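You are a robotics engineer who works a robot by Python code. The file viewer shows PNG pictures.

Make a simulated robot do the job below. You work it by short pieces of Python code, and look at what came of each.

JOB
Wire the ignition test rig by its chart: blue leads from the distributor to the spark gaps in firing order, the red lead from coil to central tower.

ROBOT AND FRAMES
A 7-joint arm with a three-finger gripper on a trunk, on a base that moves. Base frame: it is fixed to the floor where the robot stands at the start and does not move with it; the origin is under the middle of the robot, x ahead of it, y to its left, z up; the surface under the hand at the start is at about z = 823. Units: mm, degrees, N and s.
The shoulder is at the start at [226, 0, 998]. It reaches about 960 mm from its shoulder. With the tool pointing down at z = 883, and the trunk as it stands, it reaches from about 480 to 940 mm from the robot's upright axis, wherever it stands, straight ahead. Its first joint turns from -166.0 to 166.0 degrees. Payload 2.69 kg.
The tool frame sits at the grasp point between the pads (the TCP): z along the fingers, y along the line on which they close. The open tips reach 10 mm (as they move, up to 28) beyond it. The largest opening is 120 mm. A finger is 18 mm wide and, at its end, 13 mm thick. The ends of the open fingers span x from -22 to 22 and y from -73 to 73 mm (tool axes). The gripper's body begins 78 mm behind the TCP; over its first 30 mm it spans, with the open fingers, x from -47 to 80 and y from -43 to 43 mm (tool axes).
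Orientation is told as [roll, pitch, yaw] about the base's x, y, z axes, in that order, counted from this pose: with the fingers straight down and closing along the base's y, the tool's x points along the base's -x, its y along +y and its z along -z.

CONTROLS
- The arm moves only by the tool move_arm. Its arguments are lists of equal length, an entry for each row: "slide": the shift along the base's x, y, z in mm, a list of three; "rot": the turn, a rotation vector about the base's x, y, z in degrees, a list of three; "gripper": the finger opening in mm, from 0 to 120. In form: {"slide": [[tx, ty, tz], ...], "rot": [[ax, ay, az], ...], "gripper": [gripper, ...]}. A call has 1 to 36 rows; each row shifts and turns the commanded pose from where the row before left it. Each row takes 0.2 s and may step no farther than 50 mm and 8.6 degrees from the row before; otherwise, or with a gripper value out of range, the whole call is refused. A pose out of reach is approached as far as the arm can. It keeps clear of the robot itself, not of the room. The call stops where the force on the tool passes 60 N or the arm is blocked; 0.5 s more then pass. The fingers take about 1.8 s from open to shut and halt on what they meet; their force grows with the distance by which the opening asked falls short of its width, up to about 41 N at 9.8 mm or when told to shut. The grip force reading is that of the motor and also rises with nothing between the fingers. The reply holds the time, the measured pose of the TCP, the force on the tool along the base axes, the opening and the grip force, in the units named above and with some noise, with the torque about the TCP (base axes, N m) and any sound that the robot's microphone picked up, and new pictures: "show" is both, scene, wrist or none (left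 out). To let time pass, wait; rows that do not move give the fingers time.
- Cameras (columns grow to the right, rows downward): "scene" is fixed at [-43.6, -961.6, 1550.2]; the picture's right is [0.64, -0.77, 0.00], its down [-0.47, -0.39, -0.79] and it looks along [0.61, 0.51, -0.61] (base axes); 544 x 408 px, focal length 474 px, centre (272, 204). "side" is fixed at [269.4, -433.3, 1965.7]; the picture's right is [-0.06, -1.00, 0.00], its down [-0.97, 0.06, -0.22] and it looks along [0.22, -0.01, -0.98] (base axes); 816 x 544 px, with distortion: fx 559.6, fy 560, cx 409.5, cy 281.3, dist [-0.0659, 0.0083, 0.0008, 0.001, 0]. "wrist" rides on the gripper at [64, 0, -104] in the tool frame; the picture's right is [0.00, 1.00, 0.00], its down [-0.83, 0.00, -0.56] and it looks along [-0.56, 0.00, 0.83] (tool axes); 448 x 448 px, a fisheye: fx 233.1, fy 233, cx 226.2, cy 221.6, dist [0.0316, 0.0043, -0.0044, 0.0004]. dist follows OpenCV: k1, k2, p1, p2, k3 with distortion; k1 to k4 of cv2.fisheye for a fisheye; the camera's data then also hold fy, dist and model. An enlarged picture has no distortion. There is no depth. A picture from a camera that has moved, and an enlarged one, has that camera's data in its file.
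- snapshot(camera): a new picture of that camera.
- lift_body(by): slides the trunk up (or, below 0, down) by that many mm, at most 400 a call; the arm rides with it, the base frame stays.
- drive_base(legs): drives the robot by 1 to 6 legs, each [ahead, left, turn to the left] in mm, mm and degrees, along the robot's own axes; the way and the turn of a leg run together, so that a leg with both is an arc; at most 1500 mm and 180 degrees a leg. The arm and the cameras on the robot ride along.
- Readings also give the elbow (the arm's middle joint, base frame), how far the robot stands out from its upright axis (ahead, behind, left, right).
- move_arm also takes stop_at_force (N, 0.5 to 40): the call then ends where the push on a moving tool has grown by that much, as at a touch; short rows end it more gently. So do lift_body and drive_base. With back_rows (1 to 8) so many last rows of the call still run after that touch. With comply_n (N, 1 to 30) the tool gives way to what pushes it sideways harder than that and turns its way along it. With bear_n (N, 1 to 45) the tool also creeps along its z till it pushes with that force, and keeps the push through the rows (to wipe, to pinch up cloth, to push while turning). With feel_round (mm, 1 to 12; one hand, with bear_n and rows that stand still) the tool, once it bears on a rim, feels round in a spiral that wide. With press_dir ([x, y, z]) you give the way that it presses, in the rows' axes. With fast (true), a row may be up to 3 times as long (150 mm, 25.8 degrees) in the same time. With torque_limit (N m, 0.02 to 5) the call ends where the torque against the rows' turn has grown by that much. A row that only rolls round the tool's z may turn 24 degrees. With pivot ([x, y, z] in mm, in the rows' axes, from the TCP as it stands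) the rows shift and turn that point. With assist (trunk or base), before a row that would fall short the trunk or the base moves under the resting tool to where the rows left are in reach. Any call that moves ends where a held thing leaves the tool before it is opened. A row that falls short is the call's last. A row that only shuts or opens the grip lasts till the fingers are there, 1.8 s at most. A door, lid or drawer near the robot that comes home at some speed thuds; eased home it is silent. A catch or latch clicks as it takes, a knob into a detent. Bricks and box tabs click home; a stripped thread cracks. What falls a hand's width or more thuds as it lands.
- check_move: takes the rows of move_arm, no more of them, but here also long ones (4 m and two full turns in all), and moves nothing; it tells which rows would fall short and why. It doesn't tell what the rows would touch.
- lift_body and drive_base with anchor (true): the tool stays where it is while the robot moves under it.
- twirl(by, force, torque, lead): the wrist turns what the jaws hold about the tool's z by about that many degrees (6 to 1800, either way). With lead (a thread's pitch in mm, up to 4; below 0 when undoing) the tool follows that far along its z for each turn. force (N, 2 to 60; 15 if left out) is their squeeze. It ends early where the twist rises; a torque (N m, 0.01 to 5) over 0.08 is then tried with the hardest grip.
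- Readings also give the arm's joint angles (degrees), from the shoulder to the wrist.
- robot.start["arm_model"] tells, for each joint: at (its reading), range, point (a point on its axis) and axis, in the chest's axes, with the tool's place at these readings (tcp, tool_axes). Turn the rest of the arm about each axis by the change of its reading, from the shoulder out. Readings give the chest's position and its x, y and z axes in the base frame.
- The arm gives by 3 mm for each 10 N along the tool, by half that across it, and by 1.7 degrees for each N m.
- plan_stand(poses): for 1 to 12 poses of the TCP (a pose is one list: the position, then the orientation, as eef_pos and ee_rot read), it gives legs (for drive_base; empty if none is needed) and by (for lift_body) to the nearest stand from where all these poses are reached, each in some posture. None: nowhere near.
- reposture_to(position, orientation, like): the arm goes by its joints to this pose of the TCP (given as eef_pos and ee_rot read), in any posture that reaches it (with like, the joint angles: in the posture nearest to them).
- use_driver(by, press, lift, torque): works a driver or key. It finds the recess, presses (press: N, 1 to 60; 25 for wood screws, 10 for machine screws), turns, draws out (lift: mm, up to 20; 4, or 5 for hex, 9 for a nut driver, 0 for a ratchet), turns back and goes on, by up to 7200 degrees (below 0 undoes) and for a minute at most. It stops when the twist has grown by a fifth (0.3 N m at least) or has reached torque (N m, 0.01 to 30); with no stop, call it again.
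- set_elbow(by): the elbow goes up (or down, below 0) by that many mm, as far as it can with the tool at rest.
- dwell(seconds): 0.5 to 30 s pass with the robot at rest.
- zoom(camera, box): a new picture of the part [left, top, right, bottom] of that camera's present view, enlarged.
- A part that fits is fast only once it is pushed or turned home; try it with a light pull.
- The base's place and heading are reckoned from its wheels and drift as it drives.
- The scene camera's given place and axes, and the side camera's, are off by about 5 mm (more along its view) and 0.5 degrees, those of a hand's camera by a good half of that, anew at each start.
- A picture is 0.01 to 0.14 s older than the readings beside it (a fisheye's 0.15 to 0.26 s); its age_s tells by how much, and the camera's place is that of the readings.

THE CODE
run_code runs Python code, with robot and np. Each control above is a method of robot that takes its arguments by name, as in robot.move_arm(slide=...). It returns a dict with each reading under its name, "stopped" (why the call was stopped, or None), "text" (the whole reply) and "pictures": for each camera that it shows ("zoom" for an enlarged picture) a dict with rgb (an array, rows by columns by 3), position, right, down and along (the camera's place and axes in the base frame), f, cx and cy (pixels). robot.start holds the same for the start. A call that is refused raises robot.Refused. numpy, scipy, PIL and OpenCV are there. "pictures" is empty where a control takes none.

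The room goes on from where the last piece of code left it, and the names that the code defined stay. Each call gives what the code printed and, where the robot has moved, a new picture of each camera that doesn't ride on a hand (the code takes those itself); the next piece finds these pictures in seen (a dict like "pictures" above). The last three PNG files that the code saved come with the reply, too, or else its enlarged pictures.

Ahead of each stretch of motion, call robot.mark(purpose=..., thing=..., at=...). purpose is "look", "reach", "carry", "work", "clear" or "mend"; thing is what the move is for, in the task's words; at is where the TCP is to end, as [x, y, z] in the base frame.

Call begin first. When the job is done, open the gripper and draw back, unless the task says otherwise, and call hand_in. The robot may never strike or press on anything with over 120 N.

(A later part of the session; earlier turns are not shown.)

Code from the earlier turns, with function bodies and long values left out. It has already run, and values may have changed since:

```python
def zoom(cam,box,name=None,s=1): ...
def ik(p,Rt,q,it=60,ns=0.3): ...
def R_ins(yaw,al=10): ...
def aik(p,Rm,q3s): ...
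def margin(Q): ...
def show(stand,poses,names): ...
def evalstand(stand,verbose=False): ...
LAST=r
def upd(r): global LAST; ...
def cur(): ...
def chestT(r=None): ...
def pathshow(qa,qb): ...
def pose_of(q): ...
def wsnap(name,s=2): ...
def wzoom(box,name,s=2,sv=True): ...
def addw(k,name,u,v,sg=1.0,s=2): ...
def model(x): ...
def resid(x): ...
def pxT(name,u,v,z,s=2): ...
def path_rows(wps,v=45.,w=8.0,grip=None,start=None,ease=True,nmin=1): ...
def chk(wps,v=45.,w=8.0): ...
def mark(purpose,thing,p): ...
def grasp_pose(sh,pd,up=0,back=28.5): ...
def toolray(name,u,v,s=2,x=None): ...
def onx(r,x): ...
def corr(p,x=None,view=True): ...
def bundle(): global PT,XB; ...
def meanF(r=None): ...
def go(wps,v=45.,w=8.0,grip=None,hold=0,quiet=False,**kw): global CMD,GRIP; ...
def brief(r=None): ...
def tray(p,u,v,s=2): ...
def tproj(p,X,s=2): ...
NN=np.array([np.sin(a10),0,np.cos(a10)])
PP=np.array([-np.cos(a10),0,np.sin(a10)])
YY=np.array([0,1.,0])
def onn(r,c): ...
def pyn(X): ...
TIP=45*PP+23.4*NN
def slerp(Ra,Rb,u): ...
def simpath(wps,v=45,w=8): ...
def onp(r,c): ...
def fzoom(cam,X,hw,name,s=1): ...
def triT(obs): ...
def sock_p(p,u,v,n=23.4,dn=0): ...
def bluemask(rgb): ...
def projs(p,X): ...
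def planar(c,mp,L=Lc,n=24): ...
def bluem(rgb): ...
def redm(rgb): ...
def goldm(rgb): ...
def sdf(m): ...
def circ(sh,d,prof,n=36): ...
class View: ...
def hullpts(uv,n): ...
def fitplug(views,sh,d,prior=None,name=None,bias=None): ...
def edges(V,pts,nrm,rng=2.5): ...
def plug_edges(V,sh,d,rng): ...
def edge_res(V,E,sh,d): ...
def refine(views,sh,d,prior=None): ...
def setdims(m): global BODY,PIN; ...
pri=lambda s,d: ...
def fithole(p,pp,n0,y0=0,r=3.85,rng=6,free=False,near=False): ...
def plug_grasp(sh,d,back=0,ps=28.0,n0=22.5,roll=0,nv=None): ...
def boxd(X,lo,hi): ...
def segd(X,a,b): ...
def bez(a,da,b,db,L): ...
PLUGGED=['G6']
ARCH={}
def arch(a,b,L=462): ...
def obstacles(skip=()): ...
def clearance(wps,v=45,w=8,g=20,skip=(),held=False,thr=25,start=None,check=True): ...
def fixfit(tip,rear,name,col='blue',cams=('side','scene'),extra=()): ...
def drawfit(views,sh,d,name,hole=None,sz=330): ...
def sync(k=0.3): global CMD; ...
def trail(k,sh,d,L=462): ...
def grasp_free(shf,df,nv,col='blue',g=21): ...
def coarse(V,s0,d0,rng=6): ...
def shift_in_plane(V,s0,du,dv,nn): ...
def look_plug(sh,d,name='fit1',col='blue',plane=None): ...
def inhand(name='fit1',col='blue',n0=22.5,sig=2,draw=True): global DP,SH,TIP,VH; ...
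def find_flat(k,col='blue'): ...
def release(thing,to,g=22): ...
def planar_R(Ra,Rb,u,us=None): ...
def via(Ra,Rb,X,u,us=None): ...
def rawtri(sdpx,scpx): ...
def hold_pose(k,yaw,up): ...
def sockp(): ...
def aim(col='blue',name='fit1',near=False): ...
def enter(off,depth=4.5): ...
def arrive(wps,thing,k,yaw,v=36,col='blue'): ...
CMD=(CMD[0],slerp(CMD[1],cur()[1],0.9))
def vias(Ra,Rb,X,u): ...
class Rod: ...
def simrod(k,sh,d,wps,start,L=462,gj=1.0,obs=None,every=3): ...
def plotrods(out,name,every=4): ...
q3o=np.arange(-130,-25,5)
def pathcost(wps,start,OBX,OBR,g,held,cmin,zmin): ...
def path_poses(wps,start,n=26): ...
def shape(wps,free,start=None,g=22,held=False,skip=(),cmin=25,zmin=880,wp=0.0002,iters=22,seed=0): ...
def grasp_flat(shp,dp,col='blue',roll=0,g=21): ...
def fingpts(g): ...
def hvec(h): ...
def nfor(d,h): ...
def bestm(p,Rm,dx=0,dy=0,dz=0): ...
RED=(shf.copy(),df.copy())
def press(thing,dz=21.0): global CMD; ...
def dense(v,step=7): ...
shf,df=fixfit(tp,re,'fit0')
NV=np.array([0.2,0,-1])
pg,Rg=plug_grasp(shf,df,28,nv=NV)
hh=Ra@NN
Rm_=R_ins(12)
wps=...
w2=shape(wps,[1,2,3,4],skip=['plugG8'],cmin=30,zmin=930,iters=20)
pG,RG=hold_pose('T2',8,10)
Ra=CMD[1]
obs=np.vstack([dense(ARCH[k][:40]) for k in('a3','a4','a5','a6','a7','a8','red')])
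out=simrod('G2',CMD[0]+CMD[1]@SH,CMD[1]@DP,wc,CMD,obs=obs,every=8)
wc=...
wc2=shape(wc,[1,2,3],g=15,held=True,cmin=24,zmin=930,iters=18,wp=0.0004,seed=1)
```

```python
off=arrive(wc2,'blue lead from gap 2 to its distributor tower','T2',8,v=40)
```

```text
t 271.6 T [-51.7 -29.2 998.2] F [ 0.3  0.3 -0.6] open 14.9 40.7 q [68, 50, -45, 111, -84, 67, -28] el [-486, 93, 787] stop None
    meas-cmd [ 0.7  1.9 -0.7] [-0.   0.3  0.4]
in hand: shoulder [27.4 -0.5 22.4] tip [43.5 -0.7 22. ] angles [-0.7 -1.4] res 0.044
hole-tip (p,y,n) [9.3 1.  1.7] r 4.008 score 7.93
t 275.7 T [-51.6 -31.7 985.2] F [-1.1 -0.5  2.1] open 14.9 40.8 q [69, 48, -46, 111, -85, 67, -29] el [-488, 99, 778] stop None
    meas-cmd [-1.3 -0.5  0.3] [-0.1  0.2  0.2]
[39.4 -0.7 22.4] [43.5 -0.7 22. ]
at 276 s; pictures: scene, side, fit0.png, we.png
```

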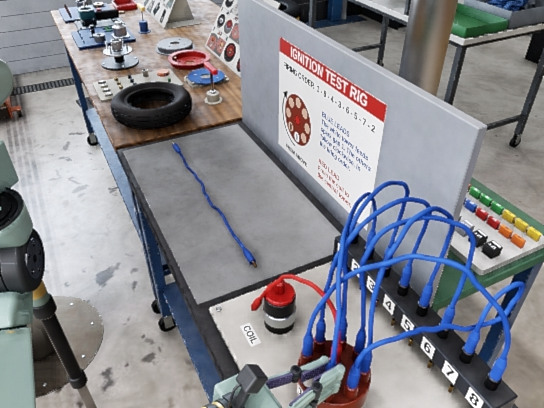

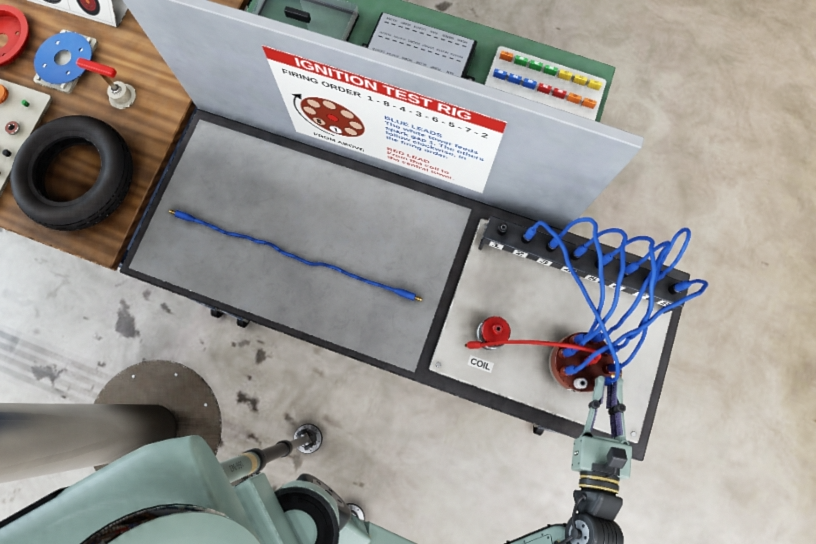

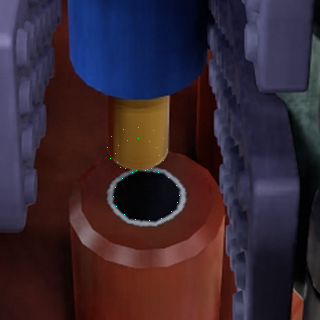

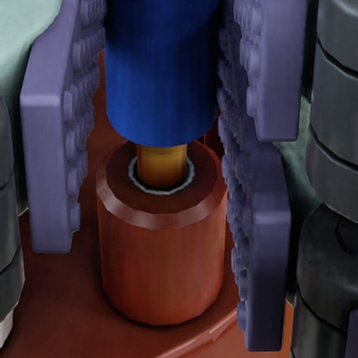

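```python
ok=press('blue plug in the tower for gap 2',20.5);print(ok)
PLUGGED.append('T2');ARCH['a2']=out[-1][0].copy()
shp,dp=find_flat('R3')
pg,Rg=plug_grasp(shp,dp,0,n0=23.4);pg=pg+[0,0,24];Ra=CMD[1];hh=Ra@NN
wps=[(CMD[0]-25*hh+[0,0,10],Ra),(np.array([-108,50,1008]),slerp(Ra,Rg,0.25)),(np.array([-90,220,990]),slerp(Ra,Rg,0.72)),(pg+[-14,-14,34],slerp(Ra,Rg,0.97)),(pg,Rg)]
w2=shape(wps,[1,2],skip=['plugT2'],cmin=28,zmin=900,iters=14);clearance(w2,v=42,g=21,skip=['plugT2'],thr=40)
```

```text
t 277.7 T [-52.6 -30.4 972.8] F [ 1.9 -1.2 21.6] open 14.9 41.3 q [70, 46, -46, 112, -85, 66, -32] el [-485, 109, 764] stop None
    heard: snap
    meas-cmd [-1.9  1.   8.4] [-0.2 -1.3 -0.1]
t 278.8 T [-51.7 -31.7 973.5] F [-3.2  1.1 -5.9] open 14.9 40.6 q [69, 47, -46, 111, -85, 68, -30] el [-489, 104, 776] stop None
    meas-cmd [-1.  -0.3 -3. ] [0.1 1.  0.4]
True
shoulder [ 19.5 349.7 832.5] dir [0.004, -0.999, 0.038] az -90 pitch -2 res 0.06
cost 19.6 -> 19.3 [([-107.0, 59.0, 1006.0], [0.8, 0.3, -0.5]), ([-79.0, 228.0, 980.0], [0.4, 0.3, -0.9])]
clear [('T2', (2, 'fing', 0.0)), ('T1', (7, 'fing', 0.0)), ('plugT7', (12, 'fing', 0.0)), ('a2', (13, 'fing', 0.02)), ('a7', (14, 'fing', 0.0)), ('plugTC', (17, 'fing', 0.0)), ('T7', (18, 'fing', 0.0)), ('red', (21, 'fing', 0.0)), ('TC', (23, 'fing', 0.0))] ik 0.0 16 [ 13. 107. -84. 113. -77.  97. -30.]
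16 rows: every row is in reach
at 279 s; pictures: scene, side, we.png, fit0.png
```

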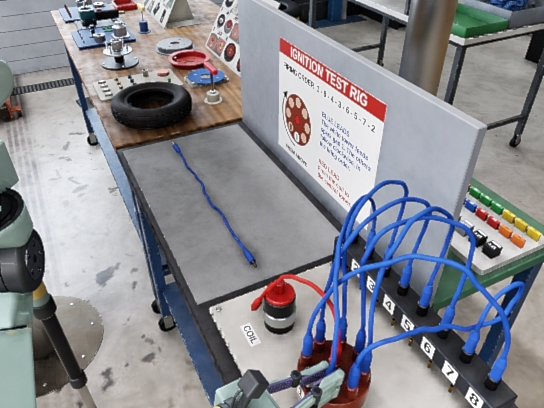

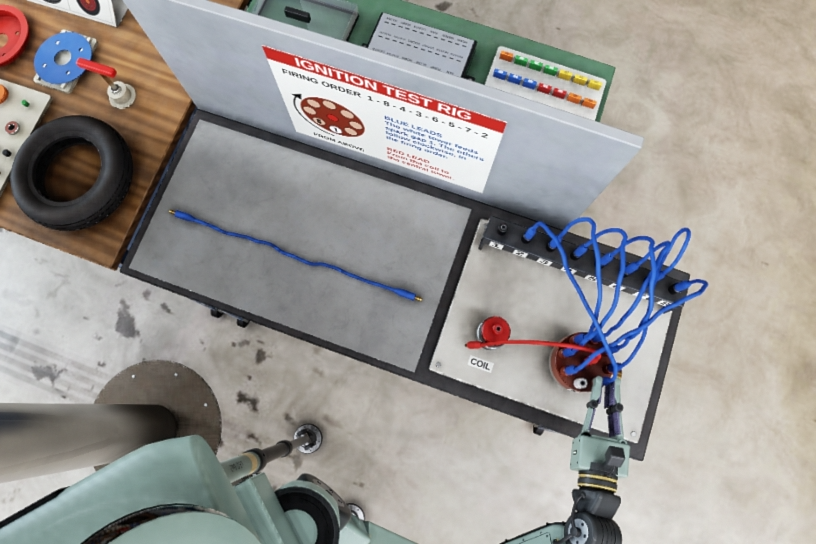

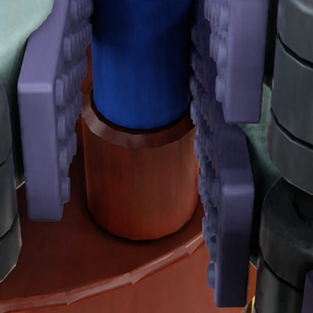

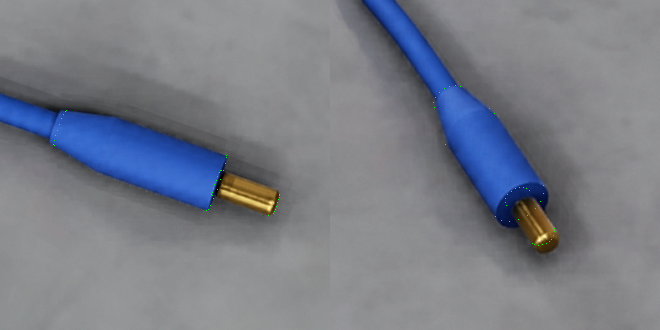

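```python
release('plug in the tower for gap 2',w2[1][0],g=21)
mark('reach','last blue lead, right plug',pg-[0,0,24])
go(w2,v=42,hold=2);sync()
print(grasp_flat(shp,dp))
pG,RG=hold_pose('G1',-3,10);Ra=CMD[1]
wc=[via(Ra,RG,[21,349,875],0.03),via(Ra,RG,[52,325,945],0.27),via(Ra,RG,[115,275,985],0.62),via(Ra,RG,[170,238,986],0.94),(pG,RG)]
clearance(wc+[(pG-[0,0,27],RG)],v=36,g=15,held=True,thr=60)
```

```text
t 283.2 T [ 19.9 377.3 877.6] F [ 0.1  0.4 -0.6] open 20.3 0.1 q [13, 105, -82, 113, -78, 100, -30] el [-186, 121, 1092] stop None
    meas-cmd [ 0.5 -0.3 -0.3] [-0.   0.1 -0.1]
seen-expected (p,y,n) [-0.8  1.6 -0. ] angles [0.3 1.4] res 0.02
dz by vision 0.0
t 284.5 T [ 19.6 377.9 854.6] F [-0.1 -0.2  2.6] open 20.3 0.0 q [13, 103, -85, 114, -81, 98, -29] el [-182, 120, 1082] stop None
    meas-cmd [-1.2 -0.5  1.1] [ 0.1 -0.1  0.1]
t 285.9 T [ 20.  378.  854.2] F [ 0.2  0.2 -0.4] open 14.5 40.8 q [13, 103, -85, 114, -81, 98, -29] el [-182, 120, 1079] stop None
    meas-cmd [-0.8 -0.5  0.3] [ 0.1 -0.1  0.1]
in hand: shoulder [28.4 -0.3 23.5] tip [44.5 -0.3 23.7] angles [-0.1  0.8] res 0.046
True
clear [('G1', (-15, 'held', 1.0)), ('rail', (12, 'held', 1.0)), ('C', (21, 'body', 1.0)), ('G2', (21, 'fing', 1.0)), ('plugG2', (22, 'fing', 1.0)), ('a2', (26, 'fing', 1.0)), ('coil', (27, 'body', 1.0)), ('red', (38, 'wrist', 1.0))] ik 0.0 8 [  36.   54.  -66.  128. -156.   62.   35.]
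18 rows: every row is in reach
at 286 s; pictures: scene, side, fit0.png, fit1.png
```

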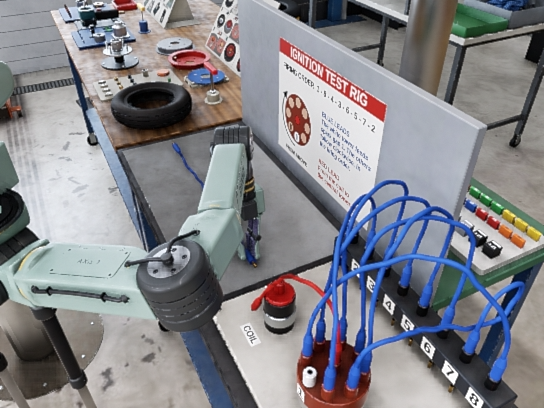

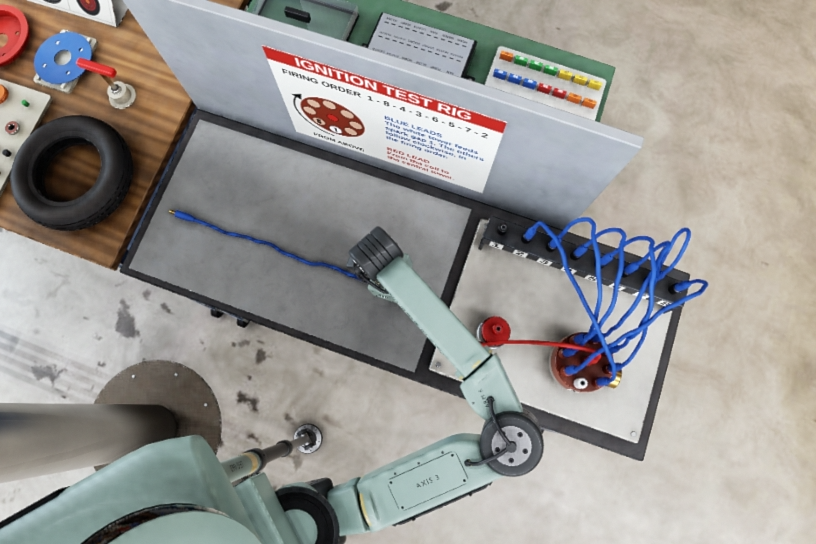

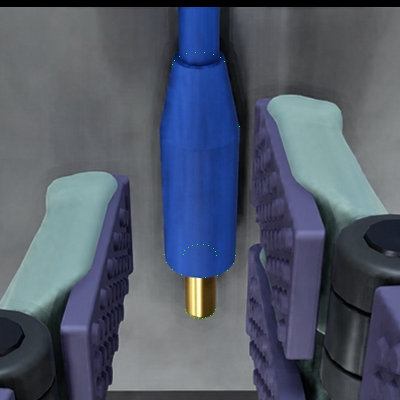

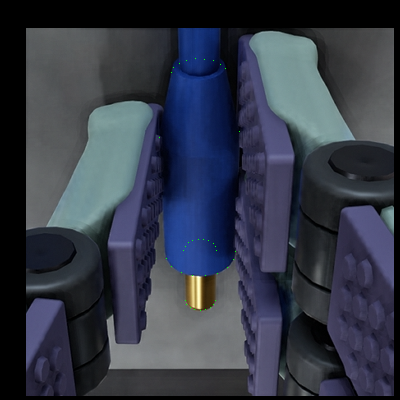

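```python
pG,RG=hold_pose('G1',0,10)
wc=[via(Ra,RG,[21,349,875],0.03),via(Ra,RG,[52,325,945],0.27),via(Ra,RG,[115,275,985],0.62),via(Ra,RG,[170,238,986],0.94),(pG,RG)]
off=arrive(wc,'blue lead to spark gap 1','G1',0,v=36)
```

```text
t 289.8 T [ 164.4  229.6 1000.9] F [-0.  -0.1 -0.4] open 14.9 40.9 q [35, 56, -61, 127, -149, 62, 31] el [-312, 90, 808] stop None
    meas-cmd [ 0.2 -0.3  0.6] [ 0.1 -0.2 -0.3]
in hand: shoulder [28.9 -0.3 23.7] tip [45.  -0.2 23.7] angles [ 0.2 -0.1] res 0.028
hole-tip (p,y,n) [10.  -0.8  0.6] r 3.986 score 7.27
t 291.6 T [163.9 230.9 986.4] F [-0.3 -1.1  1.9] open 14.9 40.8 q [35, 54, -62, 127, -150, 61, 30] el [-312, 93, 796] stop None
    meas-cmd [-0.9  0.3  0.4] [-0.1 -0.1 -0.1]
[40.4 -0.2 23.8] [45.  -0.2 23.7]
at 292 s; pictures: scene, side, fit0.png, we.png
```

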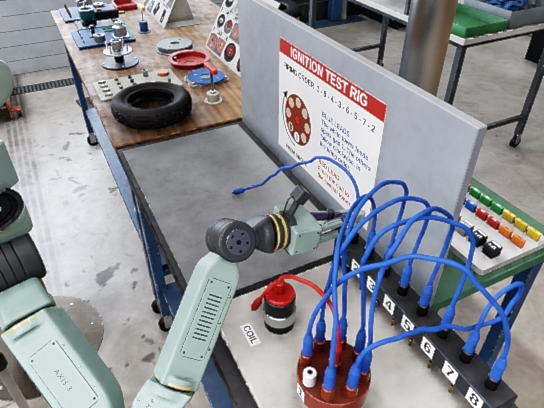

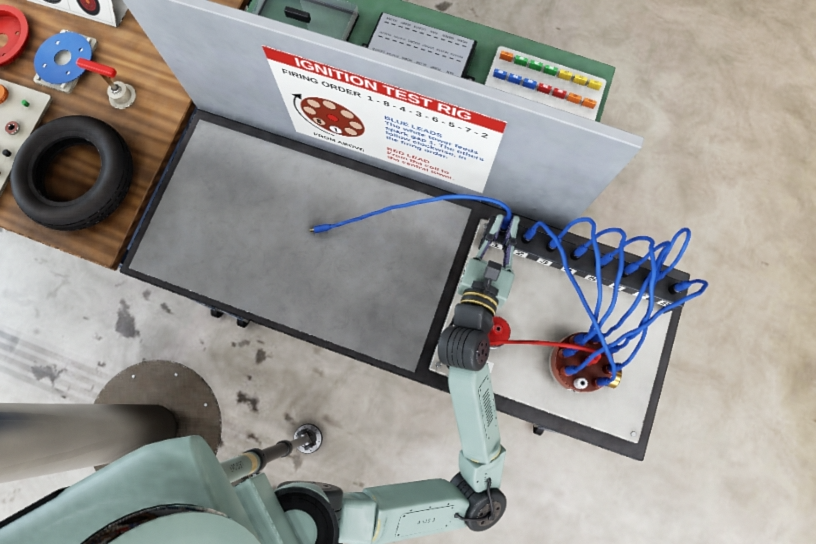

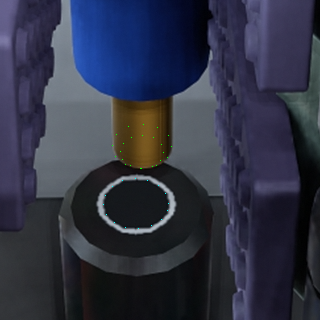

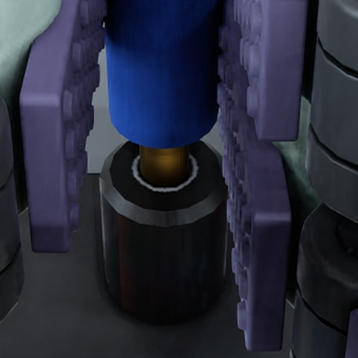

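```python
ok=press('blue plug in spark gap 1',21.5);print(ok)
PLUGGED.append('G1')
tp=rawtri((309,232),(231,193));re=rawtri((331,226),(247,189))
shf,df=fixfit(tp,re,'fit0')
ARCH['c']=trail('G1',shf,df);NV2=np.array([0.2,0,-1])
pg,Rg=plug_grasp(shf,df,28,nv=NV2);Ra=CMD[1];hh=Ra@NN
wps=[(CMD[0]-20*hh+[0,0,14],Ra),(np.array([100,270,1012]),slerp(Ra,Rg,0.15)),(np.array([55,410,995]),slerp(Ra,Rg,0.55)),(pg+[-38,-15,50],slerp(Ra,Rg,0.88)),(plug_grasp(shf,df,50,nv=NV2)[0]-[4,0,0],Rg),(pg,Rg)]
w2=shape(wps,[1,2,3],skip=['plugG1'],iters=16);clearance(w2,v=42,g=21,skip=['plugG1'],thr=40)
```

```text
t 293.8 T [163.5 229.1 974.9] F [ 3.8 -0.2 21.1] open 14.8 40.5 q [37, 50, -64, 128, -152, 58, 29] el [-319, 106, 781] stop None
    heard: snap
    meas-cmd [-1.2 -1.1 10.4] [-0.1 -1.7  0.1]
t 294.9 T [164.  230.  975.3] F [-1.   0.9 -2.4] open 14.8 40.9 q [36, 52, -63, 127, -151, 60, 29] el [-319, 100, 787] stop None
    meas-cmd [-0.7 -0.1 -1.2] [0.1 0.1 0. ]
True
[ 76.5 611.2 823. ] [0.64, 0.64]
[ 98.6 562.1 859.7] [3.32, 3.32]
shoulder [ 84.6 596.2 833.4] dir [-0.281, 0.786, -0.552] az 110 pitch 33 res 0.07
cost 20.4 -> 16.0 [([105.0, 288.0, 996.0], [0.9, -0.1, -0.5]), ([54.0, 410.0, 987.0], [0.7, -0.1, -0.7]), ([50.0, 571.0, 931.0], [0.5, -0.2, -0.9])]
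clear [('c', (-9, 'fing', 0.0)), ('G1', (2, 'fing', 0.0)), ('C', (19, 'body', 0.02)), ('G2', (19, 'fing', 0.0)), ('plugG2', (19, 'fing', 0.0)), ('a2', (23, 'fing', 0.0)), ('rail', (31, 'fing', 0.0)), ('coil', (31, 'body', 0.0)), ('red', (31, 'wrist', 0.0))] ik 0.5 0 [ -23.  100.  -83.  100. -101.  110.  145.]
15 rows: every row is in reach
at 295 s; pictures: scene, side, we.png, fit0.png
```

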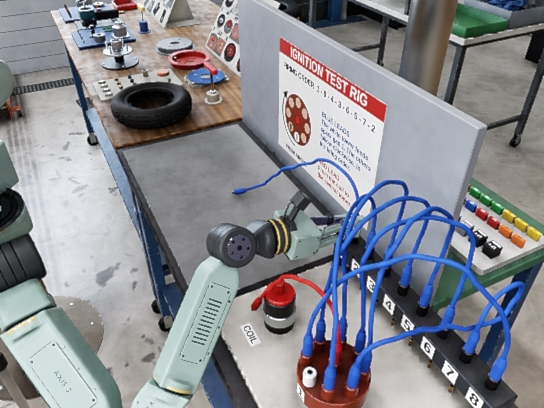

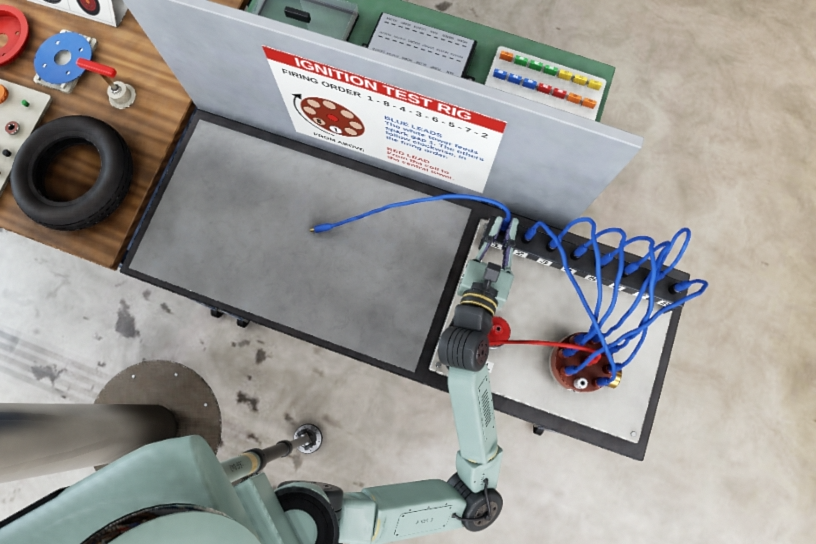

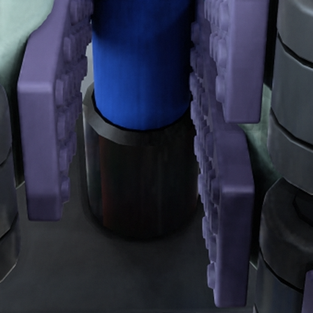

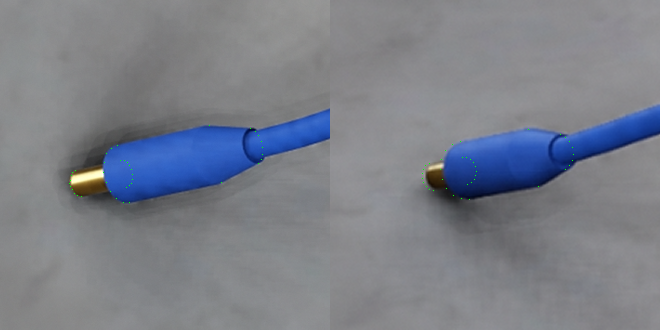

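```python
def elbowcheck(wps,ns=0.03):
    rows,ps=path_rows(wps,14,2.7,None,CMD,ease=False);c,Rh=chestT();q=np.array(LAST['joint angles'],float);best=(1e9,)
    for i,(p,Rm) in enumerate(ps):
        q,err,pts=ik(Rh.T@(p-c),Rh.T@Rm,q,10,ns);el=Rh@pts[3]+c;wr=Rh@pts[5]+c;sh_=Rh@pts[1]+c
        X=np.vstack([np.linspace(sh_,el,10),np.linspace(el,wr,10)]);d=boxd(X,[-135,-195,0],[270,960,830]).min()-60
        if d<best[0]: best=(round(d),round(i/(len(ps)-1),2),el.round())
    print('arm to bench',best)
elbowcheck(w2);elbowcheck(w2,0)
```

```text
arm to bench (33, 0.0, array([-316.,  100.,  790.]))
arm to bench (32, 0.43, array([-184.,  119.,  908.]))
at 295 s; pictures: none, as the robot has not moved
```

```python
release('plug in spark gap 1',w2[1][0],g=21)
mark('reach','free plug of the lead in gap 1',plug_grasp(shf,df,0,nv=NV2)[0])
go(w2,v=42,hold=2);sync()
print(grasp_free(shf,df,NV2));ARCH.pop('c')
pG,RG=hold_pose('T1',2,10);Ra=CMD[1]
wc=[(CMD[0]+[-8,0,45],slerp(Ra,RG,0.04)),(np.array([60,420,1010]),slerp(Ra,RG,0.33)),(np.array([-25,215,1050]),slerp(Ra,R_ins(20),0.62)),(np.array([-102,70,1035]),slerp(Ra,R_ins(12),0.88)),(pG+[-18,4,16],RG),(pG,RG)]
wc2=shape(wc,[1,2,3],g=15,held=True,cmin=24,zmin=930,iters=18,wp=0.0004,seed=1)
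clearance(wc2+[(pG-[0,0,27],RG)],v=40,g=15,held=True,thr=40);elbowcheck(wc2)
obs=np.vstack([dense(ARCH[k][:40]) for k in('a2','a3','a4','a8','red')])
out=simrod('G1',CMD[0]+CMD[1]@SH,CMD[1]@DP,wc2,CMD,obs=obs,every=10)
```

```text
t 299.4 T [ 73.8 592.6 892.7] F [ 0.3 -0.2  0.1] open 20.6 0.2 q [-23, 106, -87, 100, -96, 104, 146] el [-79, 307, 1095] stop None
    meas-cmd [-1.   0.3  0.3] [0.1 0.1 0. ]
seen-expected (p,y,n) [-2.2 -0.7 -0.4] angles [-0.4  2. ] res 0.03
t 301.8 T [ 85.4 584.1 868.6] F [-0.1 -0.2 -0.1] open 15.4 40.9 q [-22, 104, -90, 100, -98, 103, 146] el [-76, 304, 1089] stop None
    meas-cmd [ 0.8  0.8 -0.4] [-0.1 -0.1 -0.2]
in hand: shoulder [27.5 -0.1 22.3] tip [43.6  0.1 22.7] angles [0.6 1.3] res 0.034
True
cost 31.3 -> 21.9 [([60.0, 441.0, 1017.0], [0.6, -0.1, -0.8]), ([-21.0, 213.0, 1050.0], [0.7, -0.1, -0.7]), ([-94.0, 82.0, 1044.0], [0.9, 0.1, -0.5])]
clear [('T1', (-14, 'held', 1.0)), ('plugT8', (3, 'fing', 1.0)), ('plugT2', (3, 'fing', 1.0)), ('T2', (6, 'fing', 1.0)), ('a8', (7, 'fing', 1.0)), ('a2', (7, 'fing', 0.97)), ('T8', (7, 'fing', 1.0)), ('TC', (26, 'held', 1.0)), ('plugTC', (26, 'fing', 1.0))] ik 0.0 11 [ 74.  43. -49. 124. -95.  66. -19.]
23 rows: every row is in reach
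arm to bench (174, 0.0, array([ -77.,  304., 1088.]))
0 [ 85. 583. 869.] mid [ 146.  405. 1023.] zmax 1063.0 fing 42 twist 0
10 [  64.  480. 1003.] mid [ 154.  324. 1158.] zmax 1158.0 fing 39 twist -3
20 [  19.  308. 1043.] mid [ 153.  197. 1189.] zmax 1192.0 fing 39 twist 72
30 [ -69.  142. 1048.] mid [ 122.  141. 1171.] zmax 1175.0 fing 42 twist 142
40 [ -65.    2. 1000.] mid [  75.  122. 1133.] zmax 1134.0 fing 42 twist 180
at 302 s; pictures: scene, side, fit0.png, fit1.png
```

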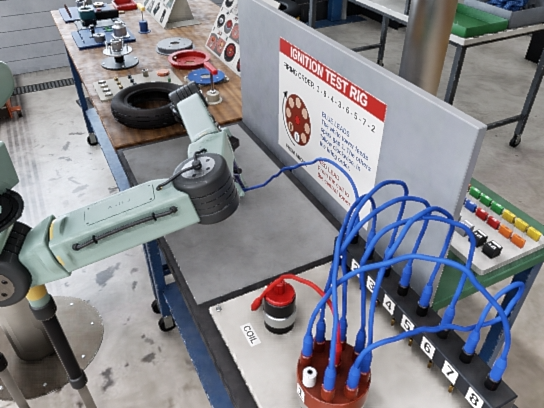

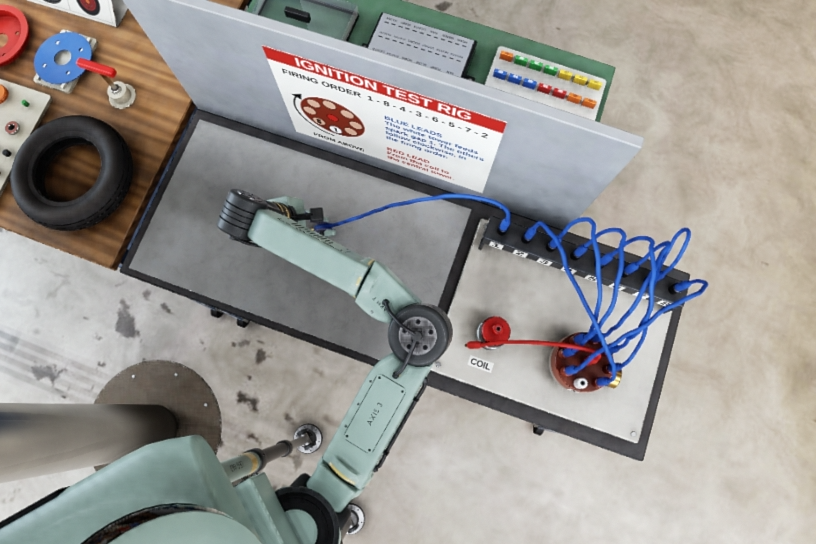

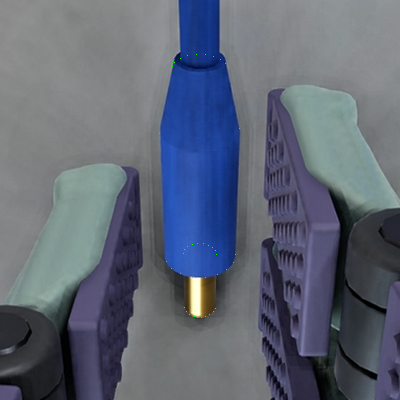

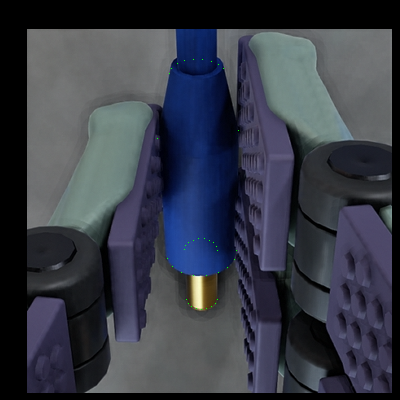

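```python
print(CMD[0], SH, TIP, DP)
off=arrive(wc2,'blue lead from gap 1 to the white tower','T1',2,v=40)
print(off)
```

```text
[ 84.7 583.3 869. ] [-23.2  -0.1  26.7] [-39.    0.1  29.9] [-1.   0.   0.2]
t 306.7 T [-64.    1.8 998.9] F [ 0.2  0.5 -0.7] open 15.4 40.3 q [69, 44, -42, 123, -96, 70, -16] el [-483, 114, 755] stop None
    meas-cmd [ 1.  -0.3 -0.6] [-0.1  0.1 -0.3]
in hand: shoulder [28.  -0.2 22.5] tip [44.1 -0.2 22.3] angles [ 0.2 -0.6] res 0.026
hole-tip (p,y,n) [9.1 0.5 1.6] r 4.022 score 7.48
t 310.3 T [-63.6   2.5 984.4] F [-0.7 -0.5  3. ] open 15.4 40.9 q [69, 42, -43, 123, -97, 70, -18] el [-482, 124, 748] stop None
    meas-cmd [-0.4  1.  -1.3] [-0.1  0.1 -0.2]
[39.1 -0.1 20.3] [44.1 -0.2 22.3]
[9.1 0.5 1.6]
at 310 s; pictures: scene, side, fit0.png, we.png
```

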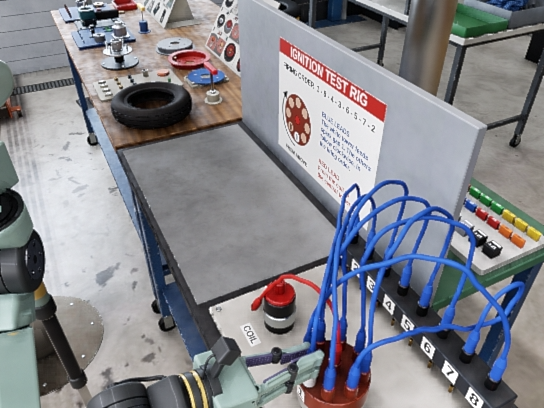

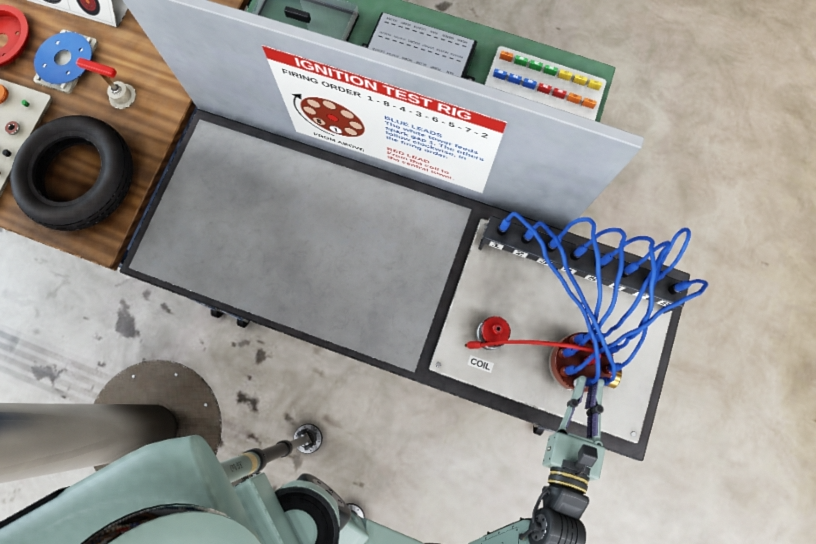

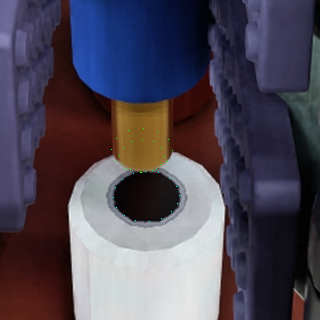

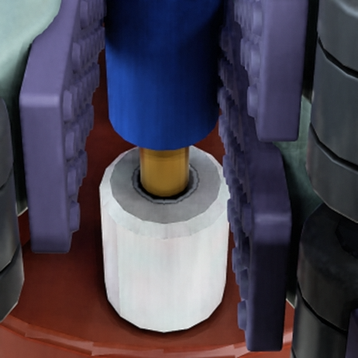

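```python
import inspect
ok=press('blue plug in the white tower',20.5)
print(ok)
```

```text
t 312.3 T [-65.3   1.  973.5] F [ 2.3 -0.7 20.6] open 15.4 40.5 q [70, 39, -44, 124, -97, 69, -20] el [-482, 138, 732] stop None
    heard: snap
    meas-cmd [-1.9 -0.4  8.3] [-0.3 -1.1 -0.1]
t 313.2 T [-63.8   1.7 975. ] F [-1.7  1.5 -7.5] open 15.4 40.4 q [70, 41, -44, 123, -97, 70, -19] el [-487, 128, 742] stop None
    meas-cmd [-0.4  0.3 -2.2] [0.  0.8 0. ]
True
at 313 s; pictures: scene, side, we.png
```

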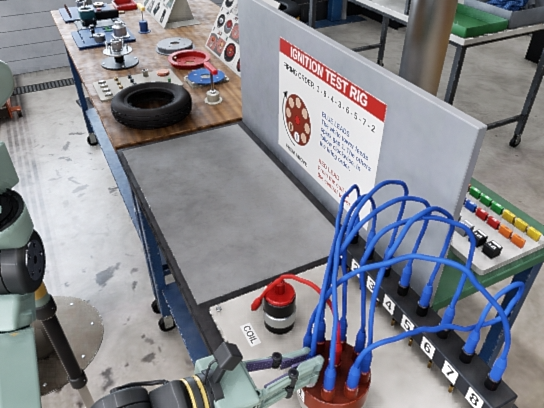

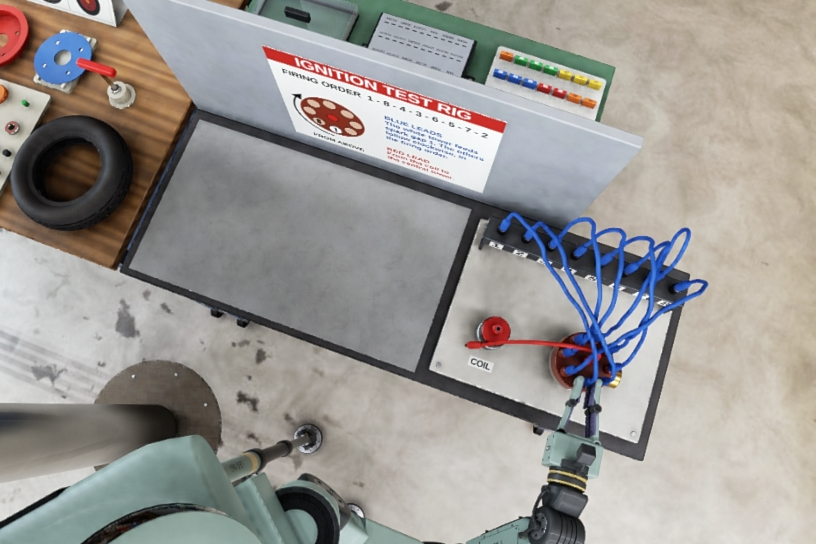

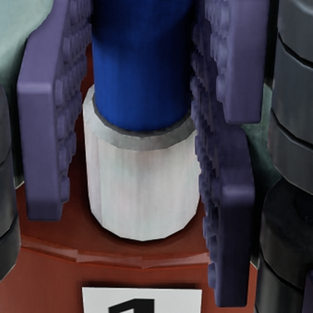

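```python
PLUGGED.append('T1'); ARCH['a1']=out[-1][0]
import inspect
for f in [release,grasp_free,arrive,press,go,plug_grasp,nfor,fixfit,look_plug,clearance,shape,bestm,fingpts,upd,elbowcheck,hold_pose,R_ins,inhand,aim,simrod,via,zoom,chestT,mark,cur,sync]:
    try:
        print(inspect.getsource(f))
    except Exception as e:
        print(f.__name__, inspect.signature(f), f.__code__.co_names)
print(RED)
```

```text
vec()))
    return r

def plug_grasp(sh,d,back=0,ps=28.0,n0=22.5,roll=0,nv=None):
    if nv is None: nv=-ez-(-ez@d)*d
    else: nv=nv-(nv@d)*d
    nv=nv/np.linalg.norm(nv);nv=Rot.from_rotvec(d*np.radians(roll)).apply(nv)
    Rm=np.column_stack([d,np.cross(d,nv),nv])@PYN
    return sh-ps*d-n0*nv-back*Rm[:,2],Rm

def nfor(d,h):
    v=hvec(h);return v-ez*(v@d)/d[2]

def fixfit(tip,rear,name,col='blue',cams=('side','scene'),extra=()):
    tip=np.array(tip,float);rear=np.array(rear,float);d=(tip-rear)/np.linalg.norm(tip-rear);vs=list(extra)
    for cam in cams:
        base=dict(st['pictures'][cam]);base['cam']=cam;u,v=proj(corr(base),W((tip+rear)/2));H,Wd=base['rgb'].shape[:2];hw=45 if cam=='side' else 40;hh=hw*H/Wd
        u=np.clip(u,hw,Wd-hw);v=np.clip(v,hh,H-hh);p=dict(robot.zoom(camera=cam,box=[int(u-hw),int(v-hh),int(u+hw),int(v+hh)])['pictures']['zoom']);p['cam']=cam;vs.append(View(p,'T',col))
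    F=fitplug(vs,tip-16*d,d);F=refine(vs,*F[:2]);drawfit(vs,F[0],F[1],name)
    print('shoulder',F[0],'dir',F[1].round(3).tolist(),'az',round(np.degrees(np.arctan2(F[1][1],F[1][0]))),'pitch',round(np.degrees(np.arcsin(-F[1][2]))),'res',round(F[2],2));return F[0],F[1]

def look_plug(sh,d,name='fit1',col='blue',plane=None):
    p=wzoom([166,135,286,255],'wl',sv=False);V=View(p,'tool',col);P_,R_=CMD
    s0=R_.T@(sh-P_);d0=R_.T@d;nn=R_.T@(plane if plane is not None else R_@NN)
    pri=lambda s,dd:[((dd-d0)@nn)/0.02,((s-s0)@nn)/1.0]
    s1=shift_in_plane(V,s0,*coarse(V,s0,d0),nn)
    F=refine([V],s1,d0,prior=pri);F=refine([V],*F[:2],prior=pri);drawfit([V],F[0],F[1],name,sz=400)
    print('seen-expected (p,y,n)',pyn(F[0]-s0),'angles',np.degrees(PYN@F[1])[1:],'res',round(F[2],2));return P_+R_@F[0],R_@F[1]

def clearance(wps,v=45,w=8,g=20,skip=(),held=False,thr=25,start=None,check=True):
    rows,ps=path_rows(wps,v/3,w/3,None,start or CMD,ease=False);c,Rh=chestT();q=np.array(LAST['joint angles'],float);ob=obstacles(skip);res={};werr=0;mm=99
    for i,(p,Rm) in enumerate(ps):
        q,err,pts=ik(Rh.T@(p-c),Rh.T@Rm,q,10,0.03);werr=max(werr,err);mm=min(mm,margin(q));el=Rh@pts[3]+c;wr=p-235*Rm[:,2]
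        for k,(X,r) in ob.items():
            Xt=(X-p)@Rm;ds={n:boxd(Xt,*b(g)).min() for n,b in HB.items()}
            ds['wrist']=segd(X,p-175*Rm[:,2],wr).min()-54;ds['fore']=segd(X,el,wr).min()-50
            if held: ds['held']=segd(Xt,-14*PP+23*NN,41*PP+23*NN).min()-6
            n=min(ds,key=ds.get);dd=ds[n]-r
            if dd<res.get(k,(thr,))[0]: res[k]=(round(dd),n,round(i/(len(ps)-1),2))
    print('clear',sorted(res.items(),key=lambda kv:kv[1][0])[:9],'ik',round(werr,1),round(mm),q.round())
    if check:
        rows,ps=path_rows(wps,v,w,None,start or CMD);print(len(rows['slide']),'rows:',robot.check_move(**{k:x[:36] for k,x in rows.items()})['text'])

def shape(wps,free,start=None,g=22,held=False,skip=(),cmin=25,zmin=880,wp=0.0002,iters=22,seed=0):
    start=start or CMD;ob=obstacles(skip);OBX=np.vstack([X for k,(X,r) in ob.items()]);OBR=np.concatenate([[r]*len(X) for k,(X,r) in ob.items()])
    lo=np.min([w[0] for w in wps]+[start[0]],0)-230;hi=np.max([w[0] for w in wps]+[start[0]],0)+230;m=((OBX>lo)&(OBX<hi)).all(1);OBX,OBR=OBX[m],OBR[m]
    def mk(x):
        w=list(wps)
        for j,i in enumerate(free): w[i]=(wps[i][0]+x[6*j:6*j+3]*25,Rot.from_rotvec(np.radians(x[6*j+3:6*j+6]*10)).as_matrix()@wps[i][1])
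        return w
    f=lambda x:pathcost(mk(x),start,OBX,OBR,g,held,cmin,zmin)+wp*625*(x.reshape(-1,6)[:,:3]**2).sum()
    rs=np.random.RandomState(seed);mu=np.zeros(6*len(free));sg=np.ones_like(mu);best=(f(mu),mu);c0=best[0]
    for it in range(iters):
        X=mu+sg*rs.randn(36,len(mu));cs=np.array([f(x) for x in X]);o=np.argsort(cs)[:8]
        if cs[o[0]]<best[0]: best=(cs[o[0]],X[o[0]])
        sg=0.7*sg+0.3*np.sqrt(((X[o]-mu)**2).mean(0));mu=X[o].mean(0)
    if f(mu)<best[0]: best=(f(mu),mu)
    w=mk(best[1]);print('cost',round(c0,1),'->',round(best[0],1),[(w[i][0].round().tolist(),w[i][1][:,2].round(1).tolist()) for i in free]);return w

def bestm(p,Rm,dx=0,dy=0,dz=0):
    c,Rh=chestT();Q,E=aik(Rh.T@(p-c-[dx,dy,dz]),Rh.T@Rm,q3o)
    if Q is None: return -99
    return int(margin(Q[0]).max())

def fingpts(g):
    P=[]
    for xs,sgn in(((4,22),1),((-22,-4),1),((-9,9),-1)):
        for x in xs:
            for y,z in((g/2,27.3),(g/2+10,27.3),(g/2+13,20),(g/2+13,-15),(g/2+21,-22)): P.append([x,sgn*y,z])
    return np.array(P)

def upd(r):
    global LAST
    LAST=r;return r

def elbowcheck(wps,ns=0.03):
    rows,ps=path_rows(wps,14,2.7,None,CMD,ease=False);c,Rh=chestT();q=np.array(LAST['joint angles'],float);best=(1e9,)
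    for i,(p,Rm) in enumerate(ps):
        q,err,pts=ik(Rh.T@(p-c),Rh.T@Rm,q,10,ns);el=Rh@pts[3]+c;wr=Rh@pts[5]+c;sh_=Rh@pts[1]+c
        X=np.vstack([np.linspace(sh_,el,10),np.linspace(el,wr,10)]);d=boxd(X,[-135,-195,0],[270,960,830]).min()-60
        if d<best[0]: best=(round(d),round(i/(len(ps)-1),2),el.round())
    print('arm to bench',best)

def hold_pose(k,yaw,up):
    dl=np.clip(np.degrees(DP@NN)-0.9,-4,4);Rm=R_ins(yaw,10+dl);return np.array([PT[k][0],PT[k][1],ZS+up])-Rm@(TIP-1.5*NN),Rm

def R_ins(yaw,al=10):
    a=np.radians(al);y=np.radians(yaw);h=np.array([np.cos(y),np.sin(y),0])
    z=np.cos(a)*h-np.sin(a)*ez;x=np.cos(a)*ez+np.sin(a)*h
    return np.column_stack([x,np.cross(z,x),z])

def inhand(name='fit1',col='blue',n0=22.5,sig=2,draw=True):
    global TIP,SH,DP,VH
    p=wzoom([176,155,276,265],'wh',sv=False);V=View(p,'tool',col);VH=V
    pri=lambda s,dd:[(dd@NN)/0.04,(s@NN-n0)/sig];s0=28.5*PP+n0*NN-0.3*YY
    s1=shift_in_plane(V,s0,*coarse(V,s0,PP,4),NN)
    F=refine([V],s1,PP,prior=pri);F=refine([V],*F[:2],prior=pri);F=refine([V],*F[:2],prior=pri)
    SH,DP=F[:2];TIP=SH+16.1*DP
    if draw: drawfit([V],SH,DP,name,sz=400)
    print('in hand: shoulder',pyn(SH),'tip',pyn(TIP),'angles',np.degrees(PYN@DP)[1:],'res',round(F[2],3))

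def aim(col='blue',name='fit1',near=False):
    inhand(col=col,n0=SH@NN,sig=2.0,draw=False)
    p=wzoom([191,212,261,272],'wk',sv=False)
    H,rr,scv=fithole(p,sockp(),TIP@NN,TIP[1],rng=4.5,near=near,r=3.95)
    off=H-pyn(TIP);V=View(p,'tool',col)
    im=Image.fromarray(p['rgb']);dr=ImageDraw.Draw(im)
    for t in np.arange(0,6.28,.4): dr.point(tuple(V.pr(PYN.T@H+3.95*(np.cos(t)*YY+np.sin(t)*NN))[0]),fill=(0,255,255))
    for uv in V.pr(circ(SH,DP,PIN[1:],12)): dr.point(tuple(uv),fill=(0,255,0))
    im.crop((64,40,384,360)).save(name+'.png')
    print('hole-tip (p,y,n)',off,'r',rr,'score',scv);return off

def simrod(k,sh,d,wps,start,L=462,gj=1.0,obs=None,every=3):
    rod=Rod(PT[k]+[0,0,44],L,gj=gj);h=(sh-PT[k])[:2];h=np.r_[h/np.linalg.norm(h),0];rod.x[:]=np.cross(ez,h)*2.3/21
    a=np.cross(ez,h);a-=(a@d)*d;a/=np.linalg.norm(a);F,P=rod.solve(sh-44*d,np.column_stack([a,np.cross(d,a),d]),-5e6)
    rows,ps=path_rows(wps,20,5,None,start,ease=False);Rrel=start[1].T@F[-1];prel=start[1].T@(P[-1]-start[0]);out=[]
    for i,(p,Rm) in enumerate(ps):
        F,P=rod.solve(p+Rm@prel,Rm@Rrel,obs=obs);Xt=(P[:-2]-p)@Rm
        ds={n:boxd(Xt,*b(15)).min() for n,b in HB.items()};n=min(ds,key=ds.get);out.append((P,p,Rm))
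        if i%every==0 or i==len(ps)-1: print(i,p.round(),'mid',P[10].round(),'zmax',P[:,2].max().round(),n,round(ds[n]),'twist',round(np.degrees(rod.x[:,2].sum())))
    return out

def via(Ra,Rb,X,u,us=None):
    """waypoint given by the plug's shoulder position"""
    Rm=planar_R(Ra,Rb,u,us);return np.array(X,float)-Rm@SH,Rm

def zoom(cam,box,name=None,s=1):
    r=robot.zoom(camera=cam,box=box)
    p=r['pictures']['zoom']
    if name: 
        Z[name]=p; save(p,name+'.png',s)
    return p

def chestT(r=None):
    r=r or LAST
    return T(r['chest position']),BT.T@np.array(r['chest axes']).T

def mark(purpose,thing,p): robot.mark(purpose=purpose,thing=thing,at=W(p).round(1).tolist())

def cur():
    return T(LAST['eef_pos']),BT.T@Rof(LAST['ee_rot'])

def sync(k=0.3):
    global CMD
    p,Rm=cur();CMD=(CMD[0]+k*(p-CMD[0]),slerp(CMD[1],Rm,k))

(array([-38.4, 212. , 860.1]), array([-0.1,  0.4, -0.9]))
at 313 s; pictures: none, as the robot has not moved
```

```python
zoom('side',[430,300,560,386],'za');zoom('scene',[230,260,330,335],'zb')
sh0,d0=RED
print(PT['C'],PT['TC'])
```

```text
[ -2.9 178.2 944.7] [ -1.2   3.1 944.8]
at 313 s; pictures: za.png, zb.png
```

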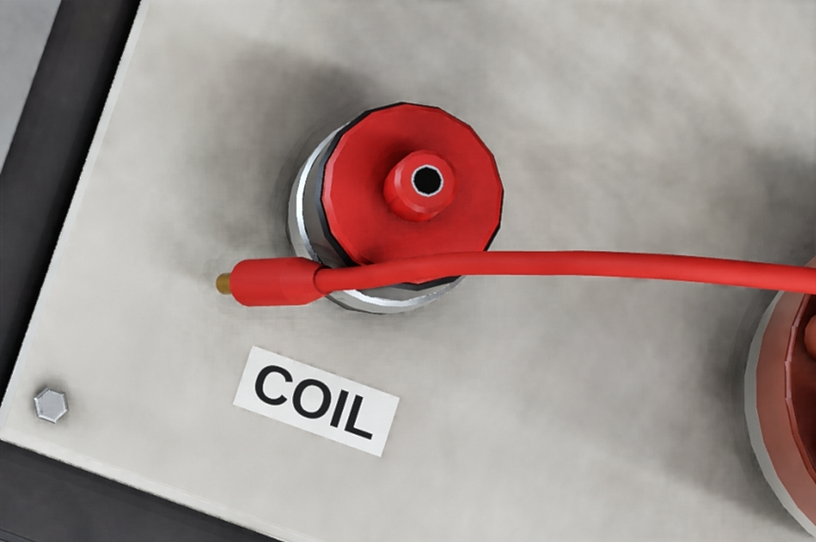

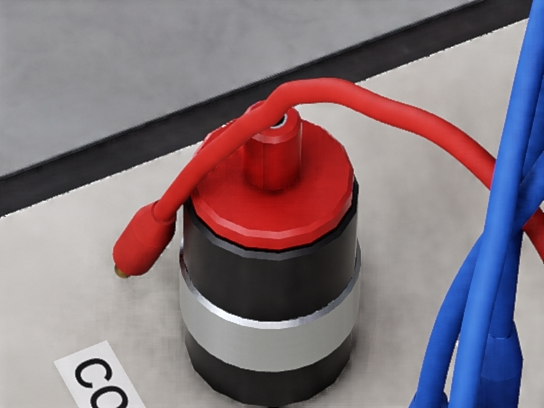

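```python
sh0,d0=RED
sh,d=fixfit(sh0+16*d0,sh0-40*d0,'fit0','red')
RED=(sh,d)
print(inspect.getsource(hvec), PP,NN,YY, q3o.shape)
for h in [-10,-20,-25,-30,-35,-40,-50,-60]:
    pg,Rg=plug_grasp(sh,d,0,nv=nfor(d,h),n0=23)
    o=[]
    for g in (15,20,22):
        X=pg+fingpts(g)@Rg.T
        m=X[:,2]<925
        o.append((np.hypot(X[m,0]-PT['C'][0],X[m,1]-PT['C'][1]).min()-27.7).round(1))
    pp,_=plug_grasp(sh,d,28,nv=nfor(d,h),n0=23)
    print(h,pg.round(),Rg[:,2].round(2).tolist(),'clr',o,'margin now',bestm(pg,Rg),bestm(pp,Rg),'back200',bestm(pg,Rg,-153,128),bestm(pp,Rg,-153,128), 'back100',bestm(pg,Rg,-77,64),bestm(pp,Rg,-77,64))
```

```text
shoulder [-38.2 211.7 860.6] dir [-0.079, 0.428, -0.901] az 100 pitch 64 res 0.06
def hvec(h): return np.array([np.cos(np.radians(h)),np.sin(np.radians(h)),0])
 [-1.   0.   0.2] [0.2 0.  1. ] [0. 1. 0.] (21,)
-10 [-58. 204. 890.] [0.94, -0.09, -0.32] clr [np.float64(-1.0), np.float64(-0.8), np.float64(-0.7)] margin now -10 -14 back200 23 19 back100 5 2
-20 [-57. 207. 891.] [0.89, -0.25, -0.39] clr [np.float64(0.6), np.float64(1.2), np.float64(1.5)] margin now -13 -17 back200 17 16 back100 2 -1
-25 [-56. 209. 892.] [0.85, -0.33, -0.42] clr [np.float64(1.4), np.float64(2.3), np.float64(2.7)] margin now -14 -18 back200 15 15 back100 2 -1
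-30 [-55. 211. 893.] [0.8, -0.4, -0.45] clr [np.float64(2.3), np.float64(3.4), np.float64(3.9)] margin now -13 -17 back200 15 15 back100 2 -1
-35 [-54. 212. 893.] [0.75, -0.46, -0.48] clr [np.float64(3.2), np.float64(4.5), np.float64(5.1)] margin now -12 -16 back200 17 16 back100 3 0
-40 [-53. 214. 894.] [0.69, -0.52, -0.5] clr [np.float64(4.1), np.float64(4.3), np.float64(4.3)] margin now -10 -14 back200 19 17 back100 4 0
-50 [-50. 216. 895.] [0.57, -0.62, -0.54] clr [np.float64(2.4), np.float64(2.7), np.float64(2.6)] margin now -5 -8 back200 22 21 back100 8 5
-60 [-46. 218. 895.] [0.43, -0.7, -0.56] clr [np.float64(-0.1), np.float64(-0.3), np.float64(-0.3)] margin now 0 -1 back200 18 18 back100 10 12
at 313 s; pictures: fit0.png
```

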